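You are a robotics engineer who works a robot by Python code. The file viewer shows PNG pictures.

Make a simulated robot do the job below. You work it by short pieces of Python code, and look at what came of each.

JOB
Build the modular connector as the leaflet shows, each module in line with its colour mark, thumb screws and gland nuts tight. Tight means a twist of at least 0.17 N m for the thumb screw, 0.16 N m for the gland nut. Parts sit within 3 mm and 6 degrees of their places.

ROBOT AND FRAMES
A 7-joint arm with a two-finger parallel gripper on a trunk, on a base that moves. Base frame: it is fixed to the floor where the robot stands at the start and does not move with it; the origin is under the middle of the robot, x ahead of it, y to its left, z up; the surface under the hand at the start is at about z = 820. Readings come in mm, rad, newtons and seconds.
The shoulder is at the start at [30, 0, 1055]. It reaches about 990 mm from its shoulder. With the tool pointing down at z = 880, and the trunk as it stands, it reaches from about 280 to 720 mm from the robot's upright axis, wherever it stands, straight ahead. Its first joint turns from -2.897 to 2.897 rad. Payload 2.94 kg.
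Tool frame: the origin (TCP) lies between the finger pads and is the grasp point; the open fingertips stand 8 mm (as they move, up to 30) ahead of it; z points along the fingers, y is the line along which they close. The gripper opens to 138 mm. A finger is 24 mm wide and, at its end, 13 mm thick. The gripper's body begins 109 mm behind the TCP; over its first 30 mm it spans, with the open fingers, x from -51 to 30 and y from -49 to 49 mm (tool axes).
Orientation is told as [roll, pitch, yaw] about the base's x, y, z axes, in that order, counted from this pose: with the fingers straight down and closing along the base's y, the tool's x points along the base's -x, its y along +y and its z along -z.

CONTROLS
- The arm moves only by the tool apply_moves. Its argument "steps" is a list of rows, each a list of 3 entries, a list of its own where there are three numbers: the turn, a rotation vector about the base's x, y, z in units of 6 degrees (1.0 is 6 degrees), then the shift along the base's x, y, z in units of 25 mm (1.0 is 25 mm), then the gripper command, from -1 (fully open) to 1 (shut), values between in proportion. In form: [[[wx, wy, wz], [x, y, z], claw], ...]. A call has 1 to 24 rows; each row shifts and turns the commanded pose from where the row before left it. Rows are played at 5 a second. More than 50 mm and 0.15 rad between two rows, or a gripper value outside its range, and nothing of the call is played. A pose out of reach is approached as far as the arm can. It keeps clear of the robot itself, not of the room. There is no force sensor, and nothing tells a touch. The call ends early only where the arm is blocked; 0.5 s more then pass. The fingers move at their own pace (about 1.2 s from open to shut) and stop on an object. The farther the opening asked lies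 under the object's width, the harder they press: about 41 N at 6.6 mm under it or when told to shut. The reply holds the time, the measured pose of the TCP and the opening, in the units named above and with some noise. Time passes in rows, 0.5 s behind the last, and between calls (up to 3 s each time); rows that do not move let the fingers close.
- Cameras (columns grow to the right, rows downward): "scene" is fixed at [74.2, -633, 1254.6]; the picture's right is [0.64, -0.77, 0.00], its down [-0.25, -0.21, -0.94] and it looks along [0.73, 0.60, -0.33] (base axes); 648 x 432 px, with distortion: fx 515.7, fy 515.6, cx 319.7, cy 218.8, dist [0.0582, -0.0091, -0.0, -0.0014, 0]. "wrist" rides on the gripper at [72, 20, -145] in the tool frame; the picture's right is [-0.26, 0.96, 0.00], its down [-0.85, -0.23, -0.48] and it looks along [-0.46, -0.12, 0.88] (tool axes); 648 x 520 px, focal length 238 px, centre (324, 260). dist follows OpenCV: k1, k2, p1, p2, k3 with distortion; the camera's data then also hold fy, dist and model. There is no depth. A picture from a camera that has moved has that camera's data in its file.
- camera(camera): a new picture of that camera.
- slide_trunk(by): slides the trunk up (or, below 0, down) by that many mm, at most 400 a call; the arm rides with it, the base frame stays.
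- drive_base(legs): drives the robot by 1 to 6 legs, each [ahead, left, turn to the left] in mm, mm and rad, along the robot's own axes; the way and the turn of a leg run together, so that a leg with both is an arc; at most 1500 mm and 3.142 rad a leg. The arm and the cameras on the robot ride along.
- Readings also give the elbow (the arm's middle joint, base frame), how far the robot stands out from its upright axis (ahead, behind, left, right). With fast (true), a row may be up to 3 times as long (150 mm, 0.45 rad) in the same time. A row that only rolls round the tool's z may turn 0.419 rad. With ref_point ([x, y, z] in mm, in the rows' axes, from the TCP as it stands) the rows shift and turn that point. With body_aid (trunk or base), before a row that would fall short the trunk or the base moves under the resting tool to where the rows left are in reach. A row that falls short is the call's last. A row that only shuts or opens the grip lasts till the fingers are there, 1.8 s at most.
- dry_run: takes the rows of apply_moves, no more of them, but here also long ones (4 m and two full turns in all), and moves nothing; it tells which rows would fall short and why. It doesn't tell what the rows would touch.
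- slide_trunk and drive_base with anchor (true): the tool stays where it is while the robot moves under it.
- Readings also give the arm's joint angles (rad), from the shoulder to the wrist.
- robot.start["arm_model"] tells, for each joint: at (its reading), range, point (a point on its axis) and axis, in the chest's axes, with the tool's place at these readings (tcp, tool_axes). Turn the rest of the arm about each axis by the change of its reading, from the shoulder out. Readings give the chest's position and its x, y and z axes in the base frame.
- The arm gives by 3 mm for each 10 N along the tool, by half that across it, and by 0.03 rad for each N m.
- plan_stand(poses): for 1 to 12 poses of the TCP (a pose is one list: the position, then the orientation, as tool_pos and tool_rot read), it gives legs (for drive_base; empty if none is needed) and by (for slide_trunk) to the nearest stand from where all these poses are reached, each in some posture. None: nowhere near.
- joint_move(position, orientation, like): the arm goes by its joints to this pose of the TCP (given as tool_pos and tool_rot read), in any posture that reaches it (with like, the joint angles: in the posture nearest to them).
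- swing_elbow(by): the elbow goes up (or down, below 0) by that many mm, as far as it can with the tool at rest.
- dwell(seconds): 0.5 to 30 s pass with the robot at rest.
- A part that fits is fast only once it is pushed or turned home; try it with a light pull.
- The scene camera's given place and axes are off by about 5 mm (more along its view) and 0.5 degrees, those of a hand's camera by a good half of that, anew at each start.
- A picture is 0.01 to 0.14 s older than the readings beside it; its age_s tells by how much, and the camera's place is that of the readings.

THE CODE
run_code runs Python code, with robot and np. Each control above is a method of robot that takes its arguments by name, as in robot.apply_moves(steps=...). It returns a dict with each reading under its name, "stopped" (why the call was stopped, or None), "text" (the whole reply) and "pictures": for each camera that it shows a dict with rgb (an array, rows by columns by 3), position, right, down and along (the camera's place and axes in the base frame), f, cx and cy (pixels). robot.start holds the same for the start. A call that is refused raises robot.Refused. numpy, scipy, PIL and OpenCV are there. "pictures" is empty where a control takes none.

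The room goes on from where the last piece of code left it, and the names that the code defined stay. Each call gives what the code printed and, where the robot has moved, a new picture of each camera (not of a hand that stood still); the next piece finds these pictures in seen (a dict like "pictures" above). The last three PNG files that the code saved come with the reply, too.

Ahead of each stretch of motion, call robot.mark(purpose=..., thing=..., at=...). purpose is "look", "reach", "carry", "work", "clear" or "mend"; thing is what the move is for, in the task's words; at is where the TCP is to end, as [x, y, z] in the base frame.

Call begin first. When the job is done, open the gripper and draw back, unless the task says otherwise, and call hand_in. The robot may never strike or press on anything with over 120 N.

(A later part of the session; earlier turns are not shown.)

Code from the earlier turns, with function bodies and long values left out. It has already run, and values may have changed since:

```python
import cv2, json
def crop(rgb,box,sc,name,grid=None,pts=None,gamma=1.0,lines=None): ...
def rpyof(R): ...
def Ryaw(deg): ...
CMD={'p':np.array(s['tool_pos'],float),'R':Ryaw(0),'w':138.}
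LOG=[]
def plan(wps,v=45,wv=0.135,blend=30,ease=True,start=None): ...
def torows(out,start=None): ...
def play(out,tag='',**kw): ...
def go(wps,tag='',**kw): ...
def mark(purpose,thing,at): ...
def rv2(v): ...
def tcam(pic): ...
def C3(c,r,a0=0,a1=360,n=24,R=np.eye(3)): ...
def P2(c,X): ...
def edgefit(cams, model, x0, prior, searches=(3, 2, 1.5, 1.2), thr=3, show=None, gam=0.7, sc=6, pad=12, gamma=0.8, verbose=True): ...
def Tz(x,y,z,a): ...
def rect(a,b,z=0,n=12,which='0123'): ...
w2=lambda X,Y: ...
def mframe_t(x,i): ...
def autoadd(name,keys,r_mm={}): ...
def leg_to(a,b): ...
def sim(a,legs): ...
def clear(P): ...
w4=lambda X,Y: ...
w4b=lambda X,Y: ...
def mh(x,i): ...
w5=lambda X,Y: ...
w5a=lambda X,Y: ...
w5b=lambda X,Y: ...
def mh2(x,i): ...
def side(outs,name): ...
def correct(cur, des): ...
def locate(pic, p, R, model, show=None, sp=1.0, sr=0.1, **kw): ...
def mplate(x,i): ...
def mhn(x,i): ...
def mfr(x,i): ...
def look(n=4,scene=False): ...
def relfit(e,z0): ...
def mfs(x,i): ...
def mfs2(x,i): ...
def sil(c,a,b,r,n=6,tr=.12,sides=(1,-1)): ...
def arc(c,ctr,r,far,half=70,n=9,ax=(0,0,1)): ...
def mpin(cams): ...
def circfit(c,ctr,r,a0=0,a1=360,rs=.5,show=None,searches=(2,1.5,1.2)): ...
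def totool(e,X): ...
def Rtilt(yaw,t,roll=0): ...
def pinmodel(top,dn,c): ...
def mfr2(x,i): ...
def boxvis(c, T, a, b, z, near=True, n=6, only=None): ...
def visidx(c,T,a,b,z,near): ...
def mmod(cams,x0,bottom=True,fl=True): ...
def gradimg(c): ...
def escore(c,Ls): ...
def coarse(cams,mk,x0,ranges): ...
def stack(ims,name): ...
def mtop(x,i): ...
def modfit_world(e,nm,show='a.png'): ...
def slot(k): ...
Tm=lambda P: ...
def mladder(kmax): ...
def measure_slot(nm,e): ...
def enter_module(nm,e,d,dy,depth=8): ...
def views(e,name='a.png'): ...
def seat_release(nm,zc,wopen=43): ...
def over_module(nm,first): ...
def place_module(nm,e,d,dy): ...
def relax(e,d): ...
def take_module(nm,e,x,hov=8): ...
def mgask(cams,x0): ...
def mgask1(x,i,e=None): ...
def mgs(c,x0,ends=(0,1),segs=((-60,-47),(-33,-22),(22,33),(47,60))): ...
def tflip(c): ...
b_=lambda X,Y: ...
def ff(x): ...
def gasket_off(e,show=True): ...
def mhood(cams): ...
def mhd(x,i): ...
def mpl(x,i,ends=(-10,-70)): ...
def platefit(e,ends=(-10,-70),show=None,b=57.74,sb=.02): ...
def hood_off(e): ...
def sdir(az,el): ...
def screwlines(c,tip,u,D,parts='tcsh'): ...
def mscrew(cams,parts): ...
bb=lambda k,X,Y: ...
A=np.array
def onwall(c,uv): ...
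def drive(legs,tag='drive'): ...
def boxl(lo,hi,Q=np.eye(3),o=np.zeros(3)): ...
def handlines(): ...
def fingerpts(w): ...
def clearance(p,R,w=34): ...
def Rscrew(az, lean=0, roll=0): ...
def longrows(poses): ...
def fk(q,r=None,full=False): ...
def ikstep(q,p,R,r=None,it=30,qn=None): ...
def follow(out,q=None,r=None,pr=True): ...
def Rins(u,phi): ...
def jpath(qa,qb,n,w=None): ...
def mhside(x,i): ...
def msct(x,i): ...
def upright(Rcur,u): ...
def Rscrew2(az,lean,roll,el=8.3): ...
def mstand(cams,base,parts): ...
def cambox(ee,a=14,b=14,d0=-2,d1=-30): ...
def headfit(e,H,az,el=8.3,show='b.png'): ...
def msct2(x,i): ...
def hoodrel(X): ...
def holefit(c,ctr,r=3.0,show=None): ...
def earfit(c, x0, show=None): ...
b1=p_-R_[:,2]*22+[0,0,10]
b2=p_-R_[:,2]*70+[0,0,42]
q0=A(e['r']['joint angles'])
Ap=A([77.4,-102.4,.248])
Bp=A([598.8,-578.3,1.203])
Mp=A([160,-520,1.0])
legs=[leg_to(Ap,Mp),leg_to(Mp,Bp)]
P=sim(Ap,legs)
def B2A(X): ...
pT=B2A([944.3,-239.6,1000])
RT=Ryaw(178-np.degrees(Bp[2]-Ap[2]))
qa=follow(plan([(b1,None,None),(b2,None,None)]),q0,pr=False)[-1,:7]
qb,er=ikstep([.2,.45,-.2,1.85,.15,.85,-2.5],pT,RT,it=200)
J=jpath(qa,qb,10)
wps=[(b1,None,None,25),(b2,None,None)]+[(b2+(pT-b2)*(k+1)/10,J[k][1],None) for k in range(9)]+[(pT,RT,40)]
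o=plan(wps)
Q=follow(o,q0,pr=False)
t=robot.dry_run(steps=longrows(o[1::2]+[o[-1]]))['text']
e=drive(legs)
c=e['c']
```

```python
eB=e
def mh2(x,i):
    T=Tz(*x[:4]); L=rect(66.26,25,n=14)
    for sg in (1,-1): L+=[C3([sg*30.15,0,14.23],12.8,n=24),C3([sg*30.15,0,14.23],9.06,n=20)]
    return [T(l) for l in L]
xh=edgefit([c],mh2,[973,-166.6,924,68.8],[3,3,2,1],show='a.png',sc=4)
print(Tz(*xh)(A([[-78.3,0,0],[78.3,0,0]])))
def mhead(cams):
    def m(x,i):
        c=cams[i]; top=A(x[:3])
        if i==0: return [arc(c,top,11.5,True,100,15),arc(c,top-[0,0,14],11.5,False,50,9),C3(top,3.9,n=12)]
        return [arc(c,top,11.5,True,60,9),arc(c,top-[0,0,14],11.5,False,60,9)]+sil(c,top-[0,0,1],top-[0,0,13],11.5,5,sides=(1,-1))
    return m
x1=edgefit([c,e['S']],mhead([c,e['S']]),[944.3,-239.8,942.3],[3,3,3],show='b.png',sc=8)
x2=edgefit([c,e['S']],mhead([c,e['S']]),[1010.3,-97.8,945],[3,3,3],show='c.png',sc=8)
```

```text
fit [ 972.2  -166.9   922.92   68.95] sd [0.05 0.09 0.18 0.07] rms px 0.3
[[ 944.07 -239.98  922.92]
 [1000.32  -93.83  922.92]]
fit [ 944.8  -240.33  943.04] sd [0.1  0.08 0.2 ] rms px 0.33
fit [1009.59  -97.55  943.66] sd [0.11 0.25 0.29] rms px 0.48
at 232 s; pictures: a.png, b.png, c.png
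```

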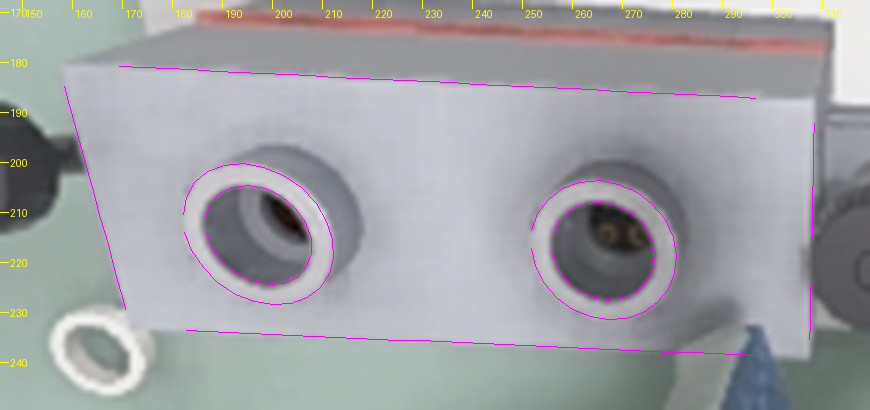

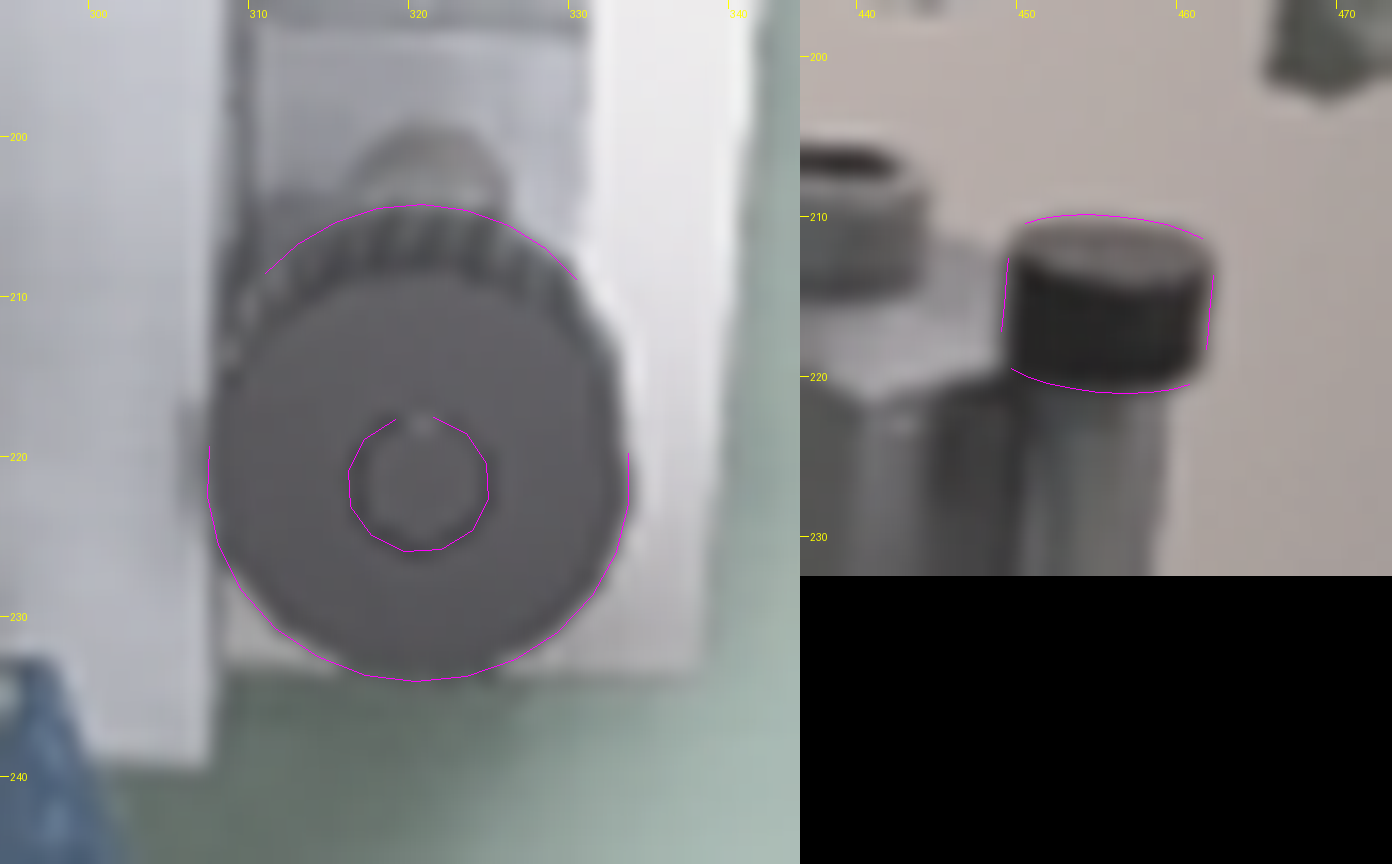

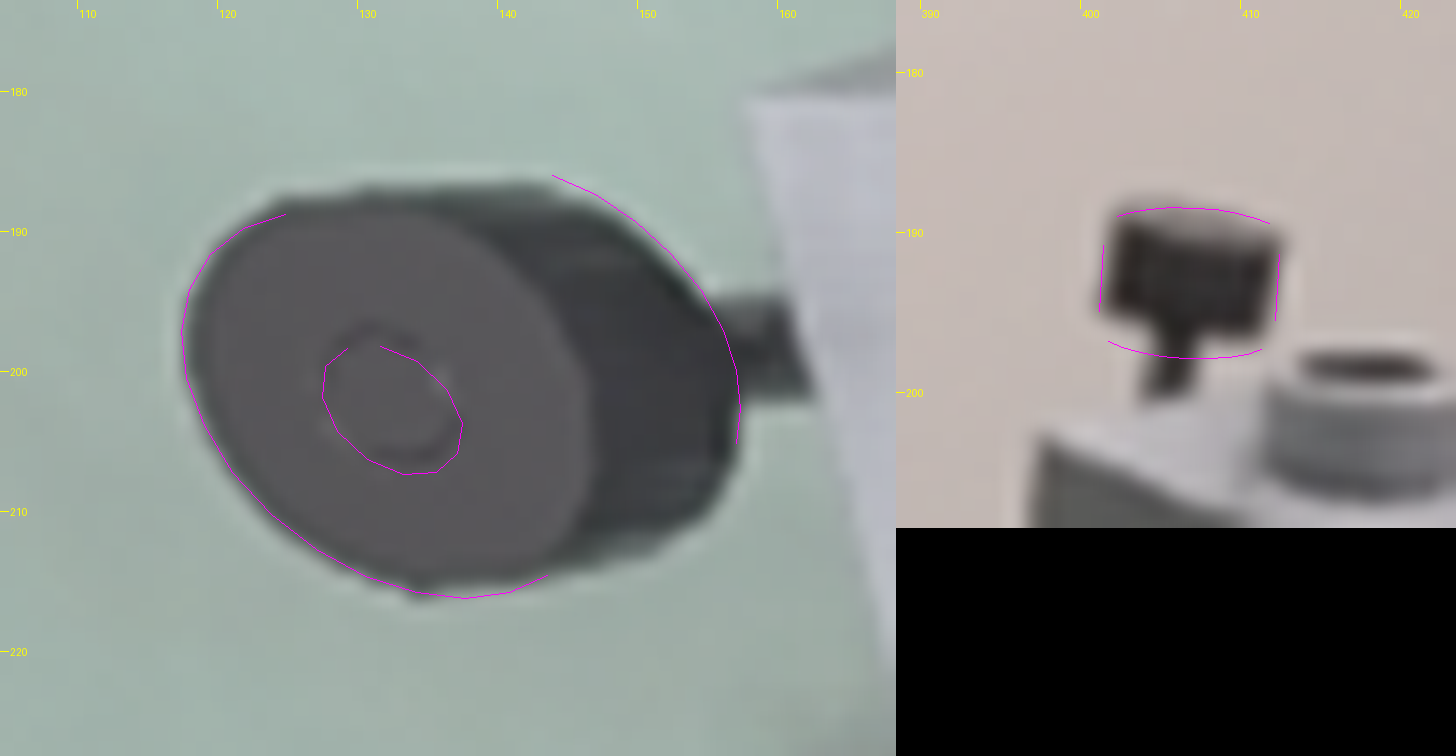

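```python
def mh3(x,i):
    # hood features that the fingers do not hide are picked by the robust fit
    return mh2(x,i)
def vis(c,e,X,w):
    # True where the point is not behind the hand (rough mask in the wrist picture)
    U=P2(c,X); m=handmask(w); 
    u=np.clip(U[:,0].round().astype(int),0,647); v=np.clip(U[:,1].round().astype(int),0,519)
    return (m[v,u]==0)&(U[:,0]>4)&(U[:,0]<643)&(U[:,1]>4)&(U[:,1]<515)
CT=tcam(e['W'])
def handmask(w,extra=None):
    m=np.zeros((520,648),np.uint8)
    for sg in(1,-1):
        for lo,hi in(([-12.5,w/2-.5,-5],[12.5,w/2+13.5,30]),([-15,w/2-.5,-62],[15,w/2+23,1]),([-15,w/2-.5,-62],[15,w/2+25,-50])):
            V=A([[x,sg*y,z] for x in(lo[0],hi[0]) for y in(lo[1],hi[1]) for z in(lo[2],hi[2])])
            cv2.fillConvexPoly(m,cv2.convexHull(P2(CT,V).round().astype(np.int32)),1)
        V=A([[x,sg*y,-55] for x in(-15,15) for y in(w/2,w/2+25)]+[[x,sg*y,-112] for x in(-15,15) for y in(18,48)])
        cv2.fillConvexPoly(m,cv2.convexHull(P2(CT,V).round().astype(np.int32)),1)
    cv2.fillPoly(m,[A([[35,520],[85,452],[190,428],[200,415],[440,380],[570,378],[648,440],[648,520]])],1)
    return cv2.dilate(m,np.ones((5,5),np.uint8))
HOODX=A([972.6,-166.8,923.8,68.9]); PLX=None
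def hoodfit(e,show=None,glands=(1,-1),occ=(),x0=None,verbose=False):
    c=e['c']; x0=HOODX if x0 is None else x0; T0=Tz(*x0)
    L=rect(66.26,25,n=24)
    for sg in glands: L+=[C3([sg*30.15,0,14.23],12.8,n=28),C3([sg*30.15,0,14.23],9.06,n=22)]
    m=handmask(e['w'])
    cyl=[(T0(A([[sg*30.15,0,0]]))[0],13.3,15) for sg in(1,-1)]+list(occ)
    m2=np.zeros_like(m); m3=np.zeros_like(m)
    for k,(ctr,r,h) in enumerate(cyl):
        V=np.vstack([C3(ctr,r),C3(A(ctr)+[0,0,h],r)]); cv2.fillConvexPoly(m2 if k<2 else m3,cv2.convexHull(P2(c,V).round().astype(np.int32)),1)
    K=[]
    for j,l in enumerate(L):
        U=P2(c,T0(l)); u=np.clip(U[:,0].round().astype(int),0,647); v=np.clip(U[:,1].round().astype(int),0,519)
        ok=(m[v,u]==0)&(m3[v,u]==0)&(U[:,0]>4)&(U[:,0]<643)&(U[:,1]>4)
        if j<4: ok&=(m2[v,u]==0)
        idx=np.where(ok)[0]
        for seg in np.split(idx,np.where(np.diff(idx)>1)[0]+1):
            if len(seg)>=3: K.append(l[seg])
    return edgefit([c],lambda x,i:[Tz(*x)(l) for l in K],x0,[2,2,1.5,1],show=show,sc=4,verbose=verbose)
def hw(x,along,lat_=0,z=0): return Tz(*x)(A([[along,lat_,z]]))[0]
def scocc(x): return [(hw(x,sg*78.3,0,0),12.5,21) for sg in(1,-1)]
xh=hoodfit(e,'a.png',occ=scocc(HOODX),verbose=True)
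tgt=hw(xh,-78.3,0,35.8)+[.3,-.1,0]; Rt=Ryaw(200)
pc,Rc=correct((e['fp'],e['fR']),(tgt,Rt)); print(tgt,pc)
mark('reach','thumb screw',tgt)
e=go([(pc+[0,0,18],Rc,33,20),(pc,None,None,10)],'on s1'); e=look(4,True); c=e['c']
xh=hoodfit(e,'b.png',occ=scocc(xh),verbose=True); print('axis in tool',totool(e,hw(xh,-78.3,0,14)))
x1=edgefit([c],mhead([c]),hw(xh,-78.3,0,18.5),[3,3,.5],show='c.png',sc=8); print('head top',totool(e,x1))
```

```text
fit [ 972.23 -167.04  923.16   68.99] sd [0.04 0.08 0.16 0.06] rms px 0.29
[ 944.46 -240.24  958.96] [ 942.22 -240.58  957.2 ]
[111] on s1 t=234.1 pos=[ 944.2 -240.9  959.9] rpy=[   0.    -0.1 -159.9] w=33.4 err=[ 2.  -0.3  2.7] rerr(mrad)=[-7.  2.  3.] q=[ 0.94  0.58  0.61  1.89 -0.44  0.81 -2.4 ] 
   fused [ 944.97 -240.16  959.36] [   0.04   -0.08 -159.91] f-err [2.8 0.4 2.2]
fit [ 971.75 -166.88  924.05   68.98] sd [0.03 0.05 0.11 0.04] rms px 0.33
axis in tool [-1.13 -0.64 21.31]
fit [ 943.73 -240.19  941.79] sd [0.29 0.08 0.6 ] rms px 0.2
head top [-1.15 -0.41 17.57]
at 234 s; pictures: scene, wrist, a.png, b.png, c.png
```

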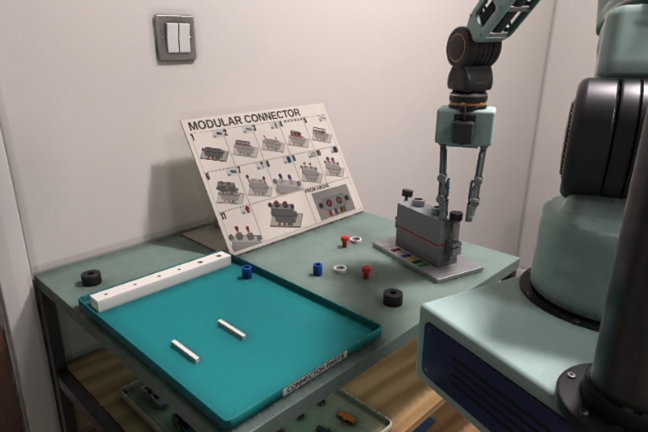

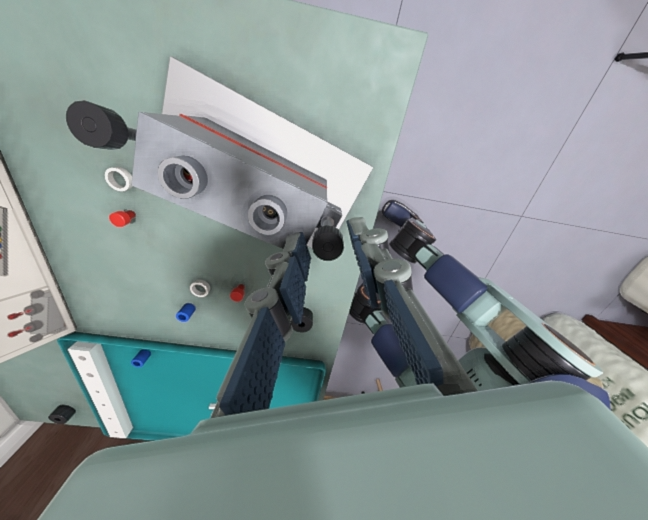

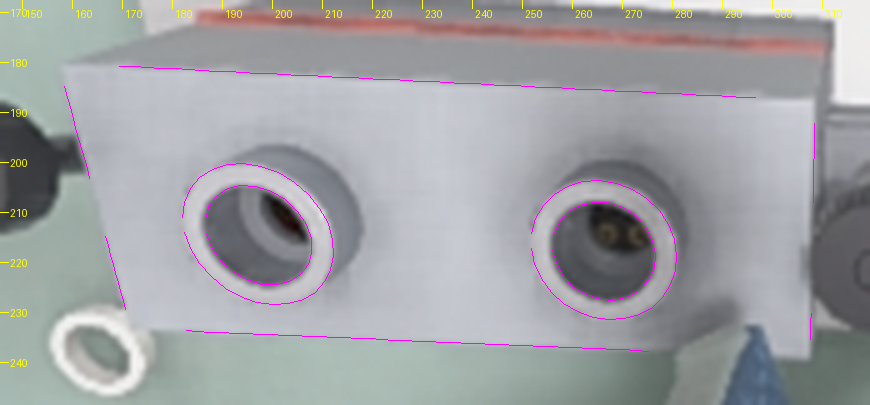

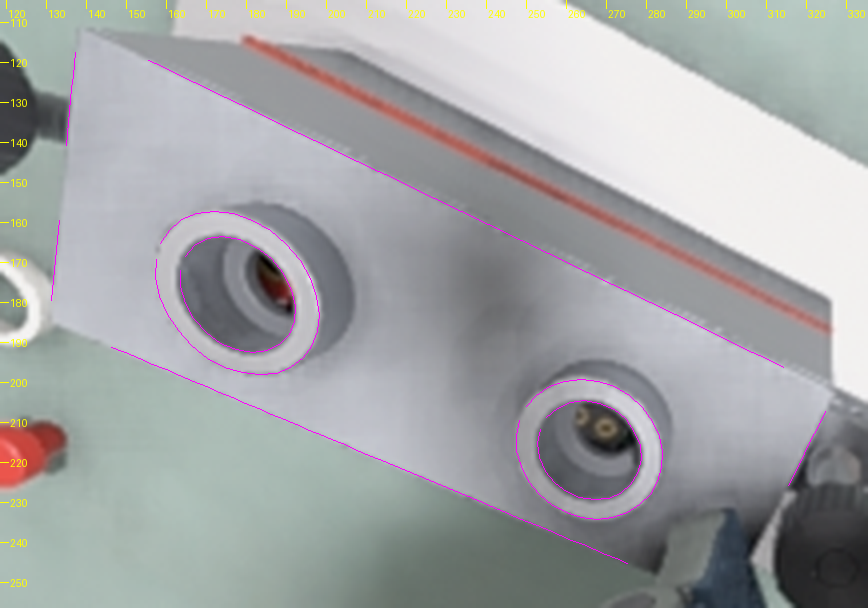

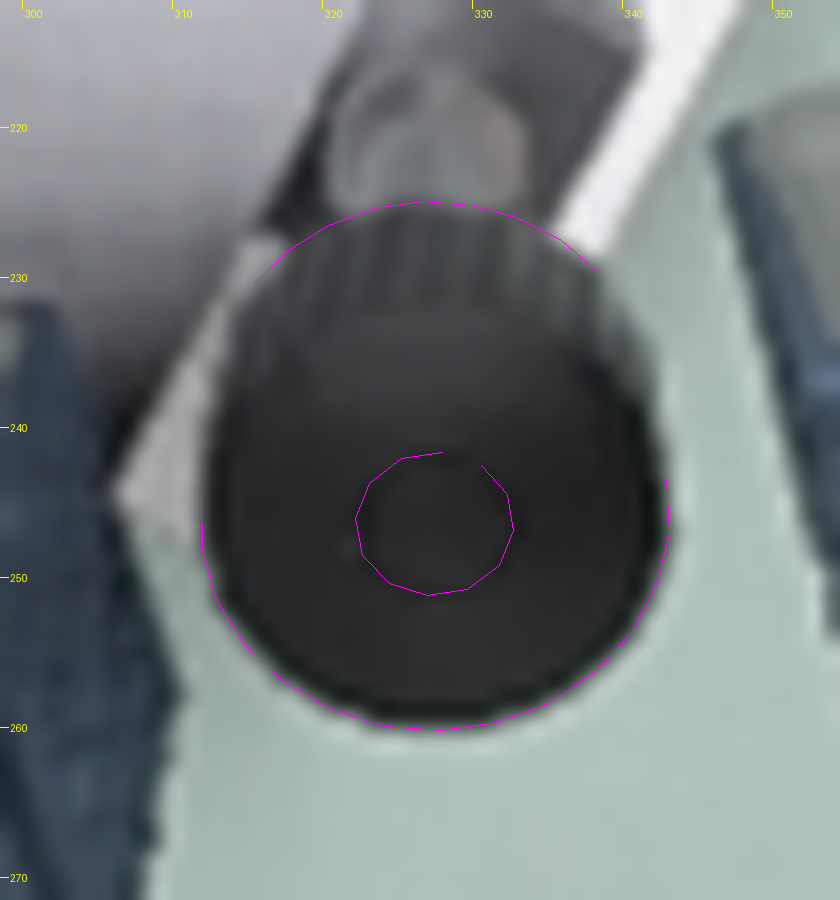

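```python
def twrows(deg,dz=0,step=.3,w=None,start=None):
    # clockwise (seen from above) for deg>0, about the commanded tool axis; dz>0 goes down
    st=start or CMD; a=np.radians(deg); n=max(1,int(np.ceil(abs(a)/step)))
    if n>=4:
        n+=1; wts=np.ones(n); wts[0]=wts[-1]=.5
    else: wts=np.ones(n)
    s=np.cumsum(wts)/wts.sum(); z=st['R'][:,2]
    return [(st['p']+z*dz*k,rv2(z*a*k)@st['R'],st['w'] if w is None else w) for k in s]
for dz in(0,2):
    try: print(robot.dry_run(steps=torows(twrows(180,dz)))['text'])
    except Exception as ex: print('refused',ex)
pc=CMD['p']+e['fR']@A([-1.1,-.5,0])
mark('work','thumb screw',tgt)
e=play([(pc,CMD['R'].copy(),33),(pc,CMD['R'].copy(),19.5)],'grip s1 top'); e=look(4,True); c=e['c']
def state(e,along,show=None,top0=18):
    global HOODX
    xh=hoodfit(e,None,occ=scocc(HOODX)); c=e['c']
    a=totool(e,hw(xh,along,0,0)); yaw=np.degrees(rpyof(e['fR'])[2]); yc=np.degrees(rpyof(e['cR'])[2])
    rel=(yaw-xh[3]+68.95-yc+180)%360-180
    print('   hood top in tool',a.round(2),'hood',xh.round(2),'yaw lag(mrad) vision',round(np.radians(rel)*1000,1),'fused',round(np.radians((yaw-yc+180)%360-180)*1000,1),'cmd above hood',round(e['cp'][2]-923.8,2))
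    return xh
xh=state(e,-78.3)
side([crop(c,(290,200,370,280),9,None,10,gamma=.6),crop(e['S'],(430,190,480,260),10,None,10)],'a.png')
```

```text
every row is in reach
every row is in reach
[112] grip s1 top t=235.0 pos=[ 944.2 -241.   959.2] rpy=[   0.1   -0.1 -159.9] w=24.1 err=[ 3.2 -0.5  2. ] rerr(mrad)=[-8.  1.  3.] q=[ 0.94  0.57  0.61  1.89 -0.44  0.81 -2.4 ] 
   fused [ 943.66 -240.01  959.34] [   0.04   -0.06 -159.88] f-err [2.6 0.5 2.1]
   hood top in tool [ 0.46 -0.22 35.17] hood [ 972.05 -166.58  924.16   69.  ] yaw lag(mrad) vision 1.6 fused 2.4 cmd above hood 33.4
at 235 s; pictures: scene, wrist, a.png
```

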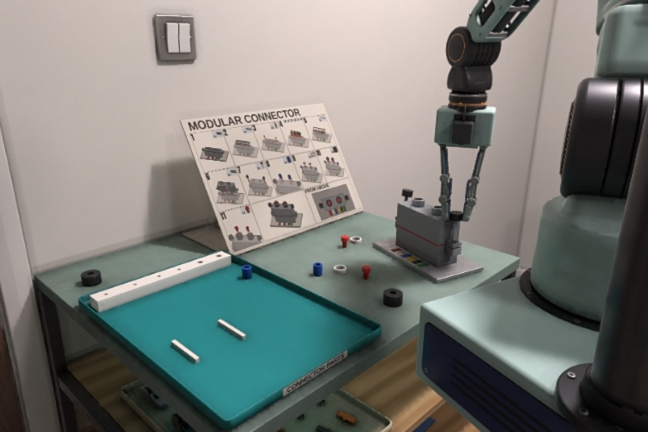

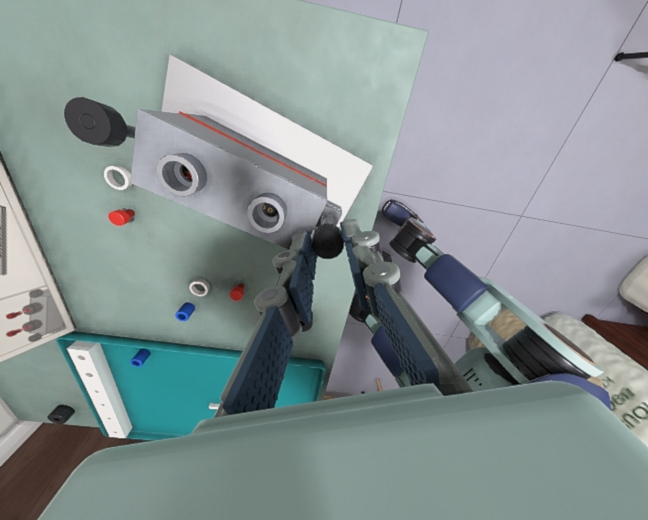

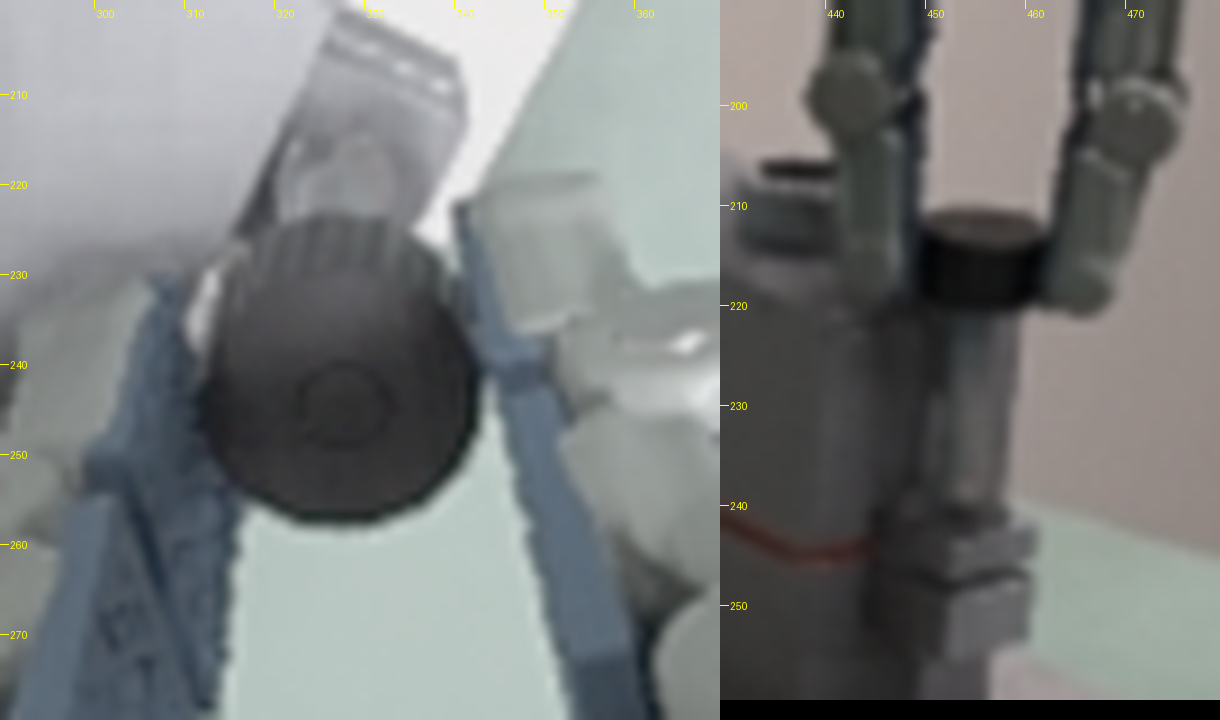

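```python
eT0=e
st=dict(p=CMD['p']+CMD['R'][:,2]*1.5,R=CMD['R'].copy(),w=CMD['w'])
o=[(st['p'],st['R'],st['w'])]+twrows(165,0.8,start=st)
try: e=play(o,'turn s1 a')
except robot.Refused as ex: print('refused',ex); raise
e=look(4,True); c=e['c']; xh=state(e,-78.3)
side([crop(c,(290,200,370,280),9,None,10,gamma=.6),crop(e['S'],(430,190,480,260),10,None,10),crop(eT0['S'],(430,190,480,260),10,None,10)],'a.png')
```

```text
[113] turn s1 a t=237.8 pos=[ 945.  -239.7  959.3] rpy=[ 0.3 -0.7 34.8] w=24.1 err=[4.  0.8 4.4] rerr(mrad)=[ 5. -6. -2.] q=[ 0.4   0.49 -0.08  1.9   0.07  0.73  0.07] 
   fused [ 944.74 -239.9   958.84] [ 0.32 -0.66 34.82] f-err [3.7 0.6 3.9]
   hood top in tool [ 0.61 -0.01 34.67] hood [ 972.5  -166.76  924.17   69.02] yaw lag(mrad) vision -4.0 fused -2.7 cmd above hood 31.1
at 238 s; pictures: scene, wrist, a.png
```

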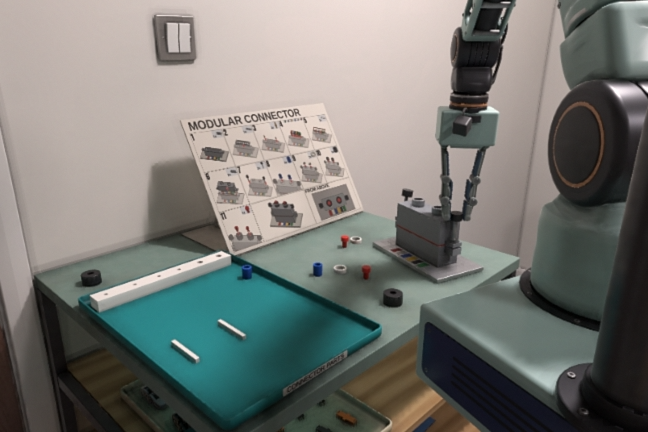

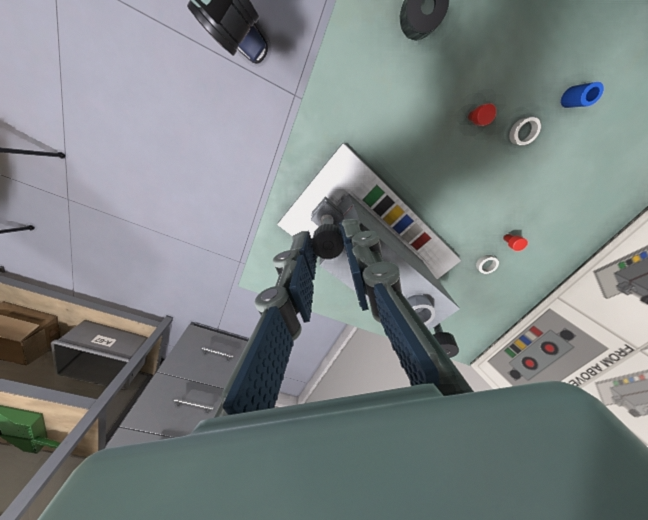

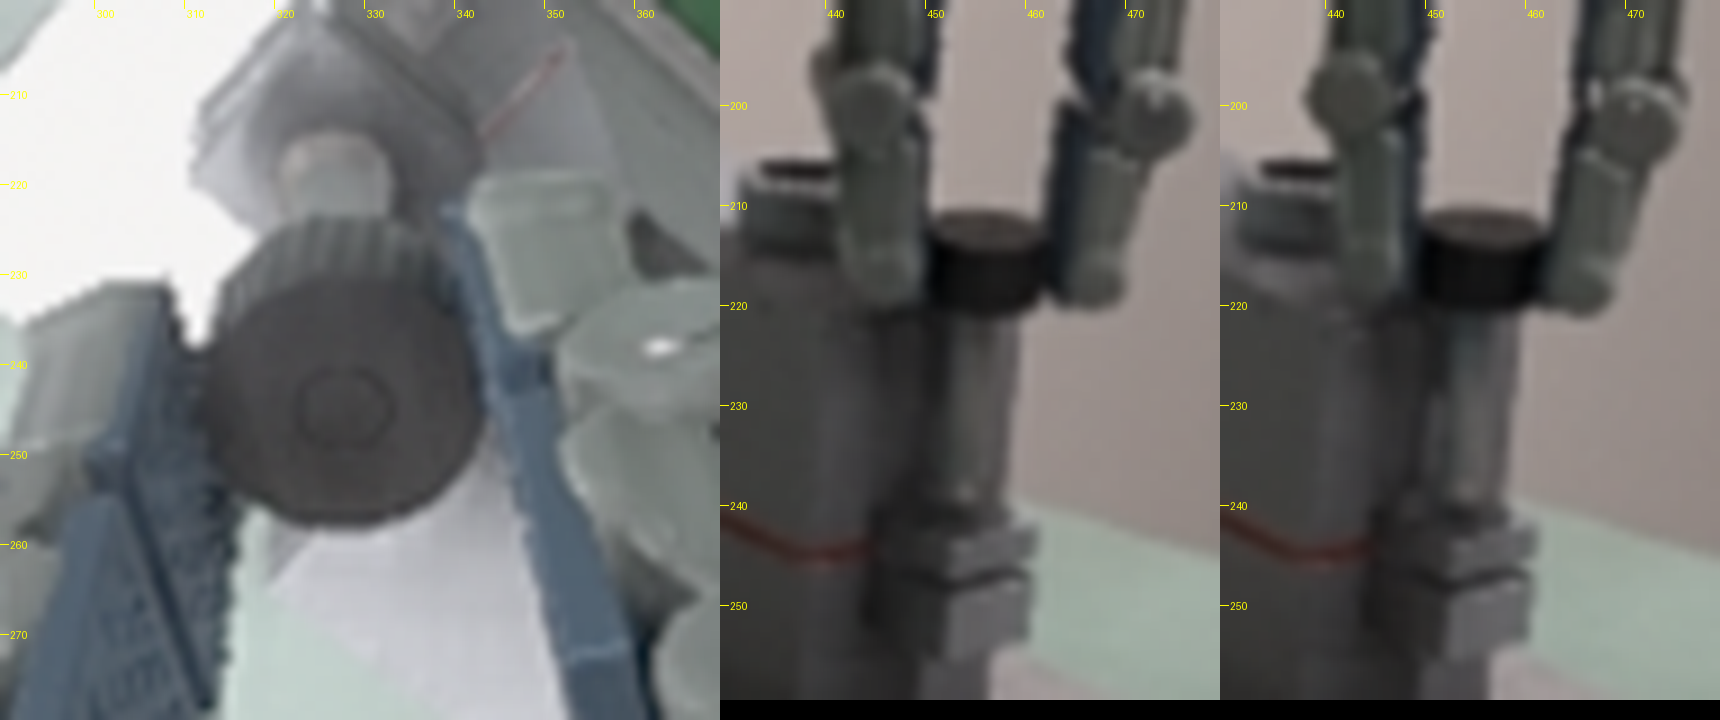

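```python
def edgerow(S,x0,x1,y0,y1):
    g=(S['rgb'].astype(float)[y0:y1+1,x0:x1+1].mean(2)/255)**2.2; p=g.mean(1)
    a,b=p[0],p[-1]; return y0-.5+((p-b)/(a-b)).sum()
def hrow(e): return edgerow(e['S'],454,457,207,213),edgerow(e['S'],454,457,217,223)
print([np.round(hrow(x),2) for x in(eB,LOG[111],eT0,e)])
eT1=e
e=play(twrows(165,0.5),'turn s1 b'); e=look(4,True); c=e['c']; xh=state(e,-78.3); print(np.round(hrow(e),2))
side([crop(c,(290,200,370,280),9,None,10,gamma=.6),crop(e['S'],(430,190,480,260),10,None,10),crop(eT0['S'],(430,190,480,260),10,None,10)],'a.png')
```

```text
[array([210.16, 221.27]), array([210.17, 221.33]), array([210.17, 221.3 ]), array([210.43, 221.44])]
[114] turn s1 b t=240.3 pos=[ 944.7 -239.4  958.8] rpy=[   0.3    0.2 -130.3] w=23.2 err=[3.7 1.1 4.4] rerr(mrad)=[-7. -5. -5.] q=[-0.13  0.62 -0.75  1.9   0.56  0.84  2.55] 
   fused [ 945.31 -239.    958.  ] [   0.32    0.24 -130.24] f-err [4.3 1.5 3.6]
   hood top in tool [-1.37 -0.23 34.21] hood [ 972.66 -166.85  923.79   68.91] yaw lag(mrad) vision -3.0 fused -3.7 cmd above hood 30.6
[210.58 221.5 ]
at 240 s; pictures: scene, wrist, a.png
```

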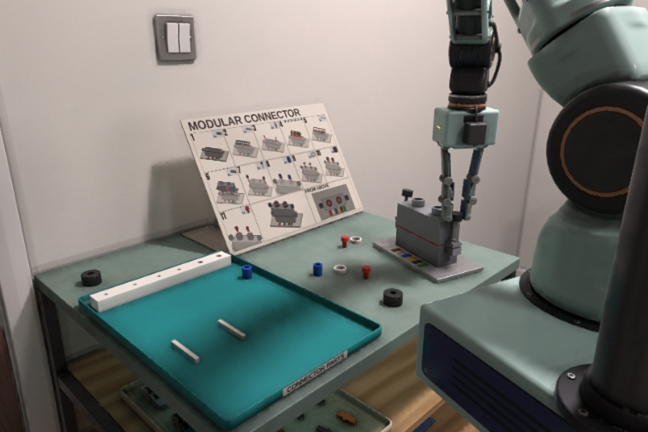

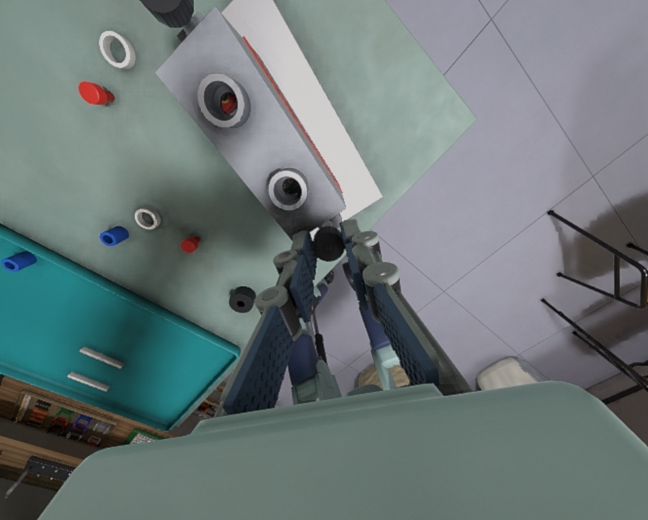

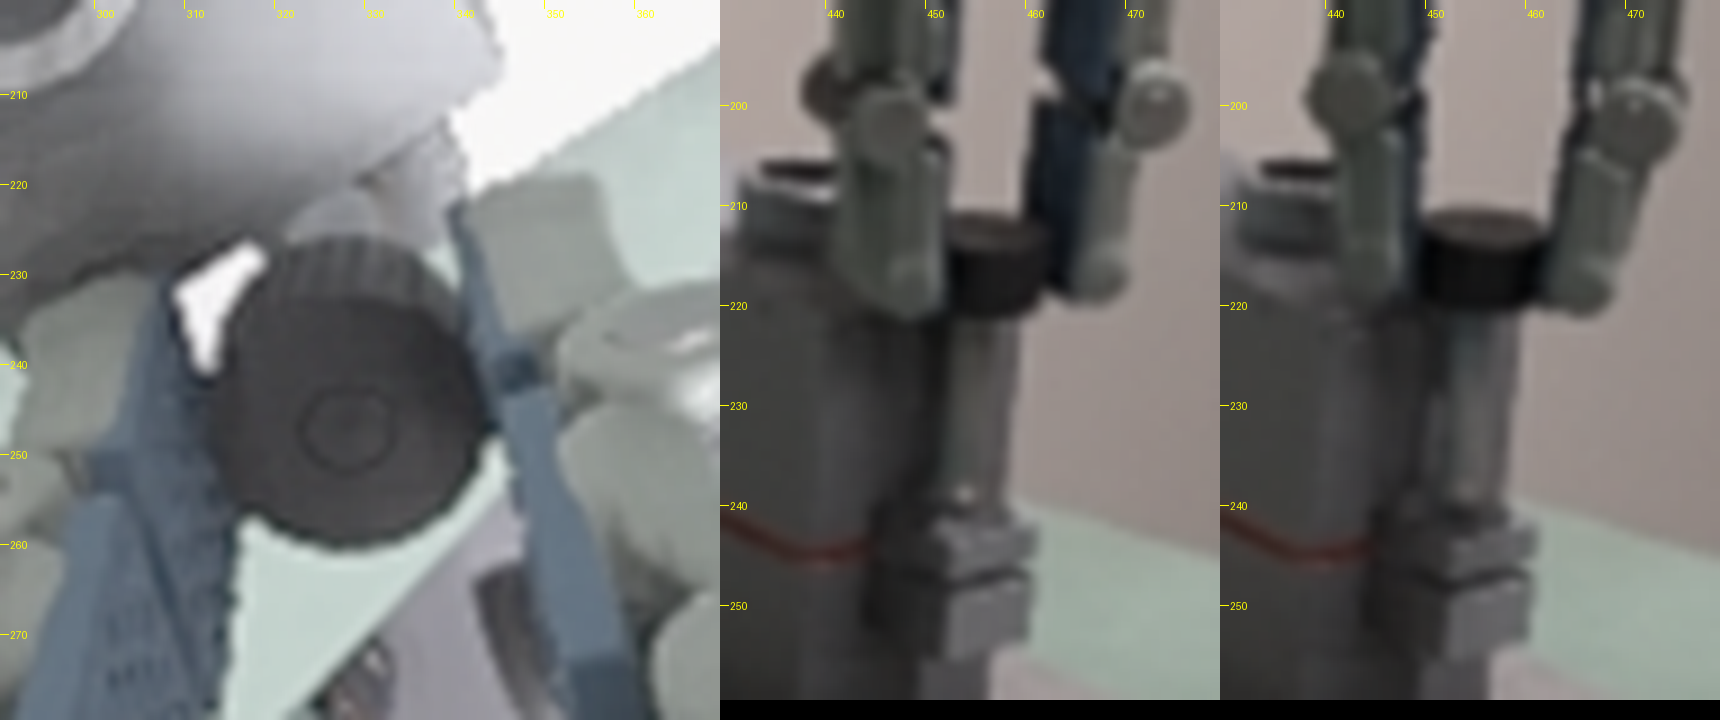

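```python
def stroke(back,fwd,wopen,wgrip,shift=(0,0,0),dz=0,tag='stroke'):
    p=CMD['p']+A(shift,float); R=CMD['R'].copy()
    o=[(CMD['p']+A(shift,float)*[0,0,1],R,CMD['w'])] if abs(shift[2])>.3 else []
    o+=[(o[-1][0] if o else CMD['p'].copy(),R,wopen)]
    o+=twrows(-back,0,.41,start=dict(p=p,R=R,w=wopen))
    e=play(o,tag+' back')
    o=[(CMD['p'].copy(),CMD['R'].copy(),wgrip)]
    if fwd: o+=twrows(fwd,dz,.36,w=wgrip)
    return play(o,tag+' turn')
eT2=e
e=stroke(343,350,32,19.5,shift=(-.5,-.4,1.7),dz=1.0,tag='s1 2'); e=look(4,True); c=e['c']; xh=state(e,-78.3); print(np.round(hrow(e),2))
side([crop(c,(290,200,370,280),9,None,10,gamma=.6),crop(e['S'],(430,190,480,260),10,None,10),crop(eT2['S'],(430,190,480,260),10,None,10)],'a.png')
```

```text
[115] s1 2 back t=244.6 pos=[ 943.3 -240.8  959.3] rpy=[   0.1   -0.1 -147. ] w=31.7 err=[2.8 0.1 3.2] rerr(mrad)=[-8.  1.  0.] q=[ 0.98  0.59  0.66  1.9  -0.48  0.82 -2.59] 
[116] s1 2 turn t=249.2 pos=[ 942.6 -242.7  957.7] rpy=[   0.2    0.1 -137.2] w=23.7 err=[ 2.1 -1.8  2.6] rerr(mrad)=[-8. -4. -4.] q=[-0.15  0.63 -0.78  1.9   0.58  0.85  2.65] 
   fused [ 942.85 -241.87  956.85] [   0.23    0.1  -137.27] f-err [ 2.3 -1.   1.8]
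   hood top in tool [ 1.1  -0.22 34.06] hood [ 971.67 -167.91  922.79   69.03] yaw lag(mrad) vision -5.8 fused -4.3 cmd above hood 31.3
[211.06 221.96]
at 249 s; pictures: scene, wrist, a.png
```

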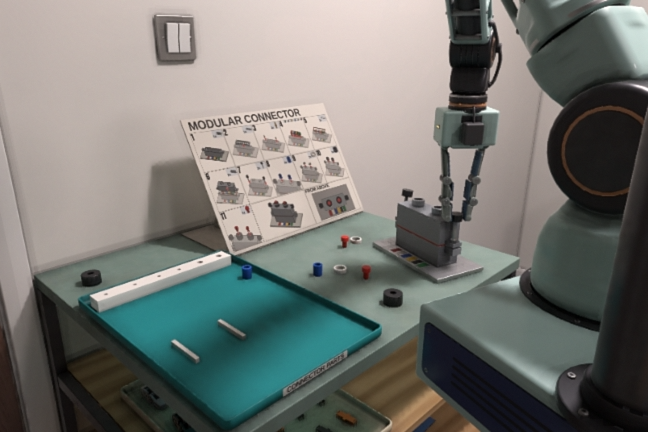

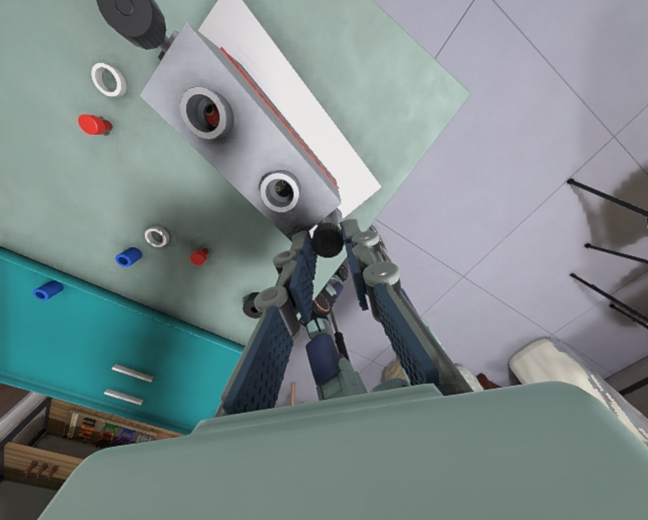

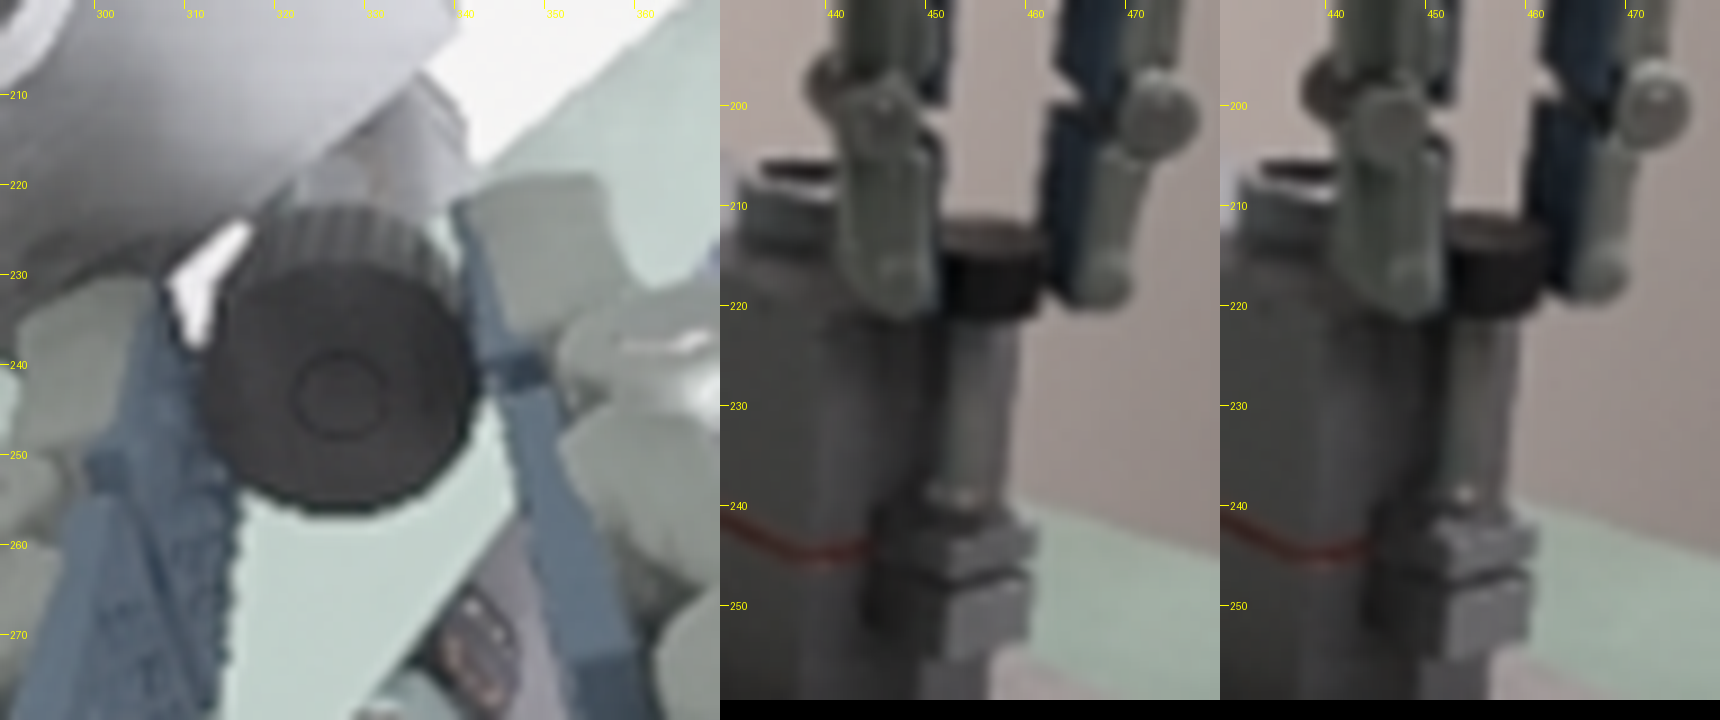

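```python
eT3=e
def rep(e,along,ref=None):
    global xh
    xh=state(e,along); print('   head rows',np.round(hrow(e),2))
e=stroke(350,178,32,19.5,shift=(.2,.2,.3),dz=.5,tag='s1 3'); e=look(4,True); rep(e,-78.3); eH=e
lag=lambda e:np.radians((np.degrees(rpyof(e['fR'])[2]-rpyof(e['cR'])[2])+180)%360-180)*1000
if lag(e)<3:
    e=play(twrows(172,.5,.36),'s1 3b'); e=look(4,True); rep(e,-78.3)
c=e['c']
side([crop(c,(290,200,370,280),9,None,10,gamma=.6),crop(e['S'],(430,190,480,260),10,None,10),crop(eT3['S'],(430,190,480,260),10,None,10)],'a.png')
crop(eH['c'],(295,190,365,270),12,'b.png',10,gamma=.8)
```

```text
[117] s1 3 back t=253.3 pos=[ 943.6 -241.1  957.5] rpy=[   0.1   -0.1 -146.8] w=32.2 err=[ 2.9 -0.4  2.1] rerr(mrad)=[-8.  2.  3.] q=[ 0.96  0.59  0.64  1.9  -0.47  0.81 -2.6 ] 
[118] s1 3 turn t=256.1 pos=[ 945.3 -240.5  956. ] rpy=[ 0.5 -0.9 34.8] w=22.8 err=[4.6 0.2 1.1] rerr(mrad)=[ 9. -8. -3.] q=[ 0.38  0.49 -0.1   1.91  0.08  0.72  0.05] 
   fused [ 945.02 -239.73  956.34] [ 0.42 -0.9  34.81] f-err [4.3 0.9 1.4]
   hood top in tool [ 0.94 -0.2  32.67] hood [ 972.65 -166.82  923.66   69.04] yaw lag(mrad) vision -4.6 fused -3.0 cmd above hood 31.1
   head rows [211.18 222.33]
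[119] s1 3b t=258.5 pos=[ 944.1 -241.4  957.8] rpy=[   0.1    0.3 -137.1] w=22.8 err=[ 3.4 -0.7  3.4] rerr(mrad)=[-4. -4. -2.] q=[-0.15  0.64 -0.79  1.9   0.6   0.85  2.63] 
   fused [ 944.43 -240.51  957.15] [   0.14    0.24 -137.13] f-err [3.7 0.1 2.8]
   hood top in tool [ 0.18 -0.24 32.44] hood [ 972.76 -167.14  924.72   68.88] yaw lag(mrad) vision -0.7 fused -1.9 cmd above hood 30.6
   head rows [211.33 222.37]
at 258 s; pictures: scene, wrist, a.png, b.png
```

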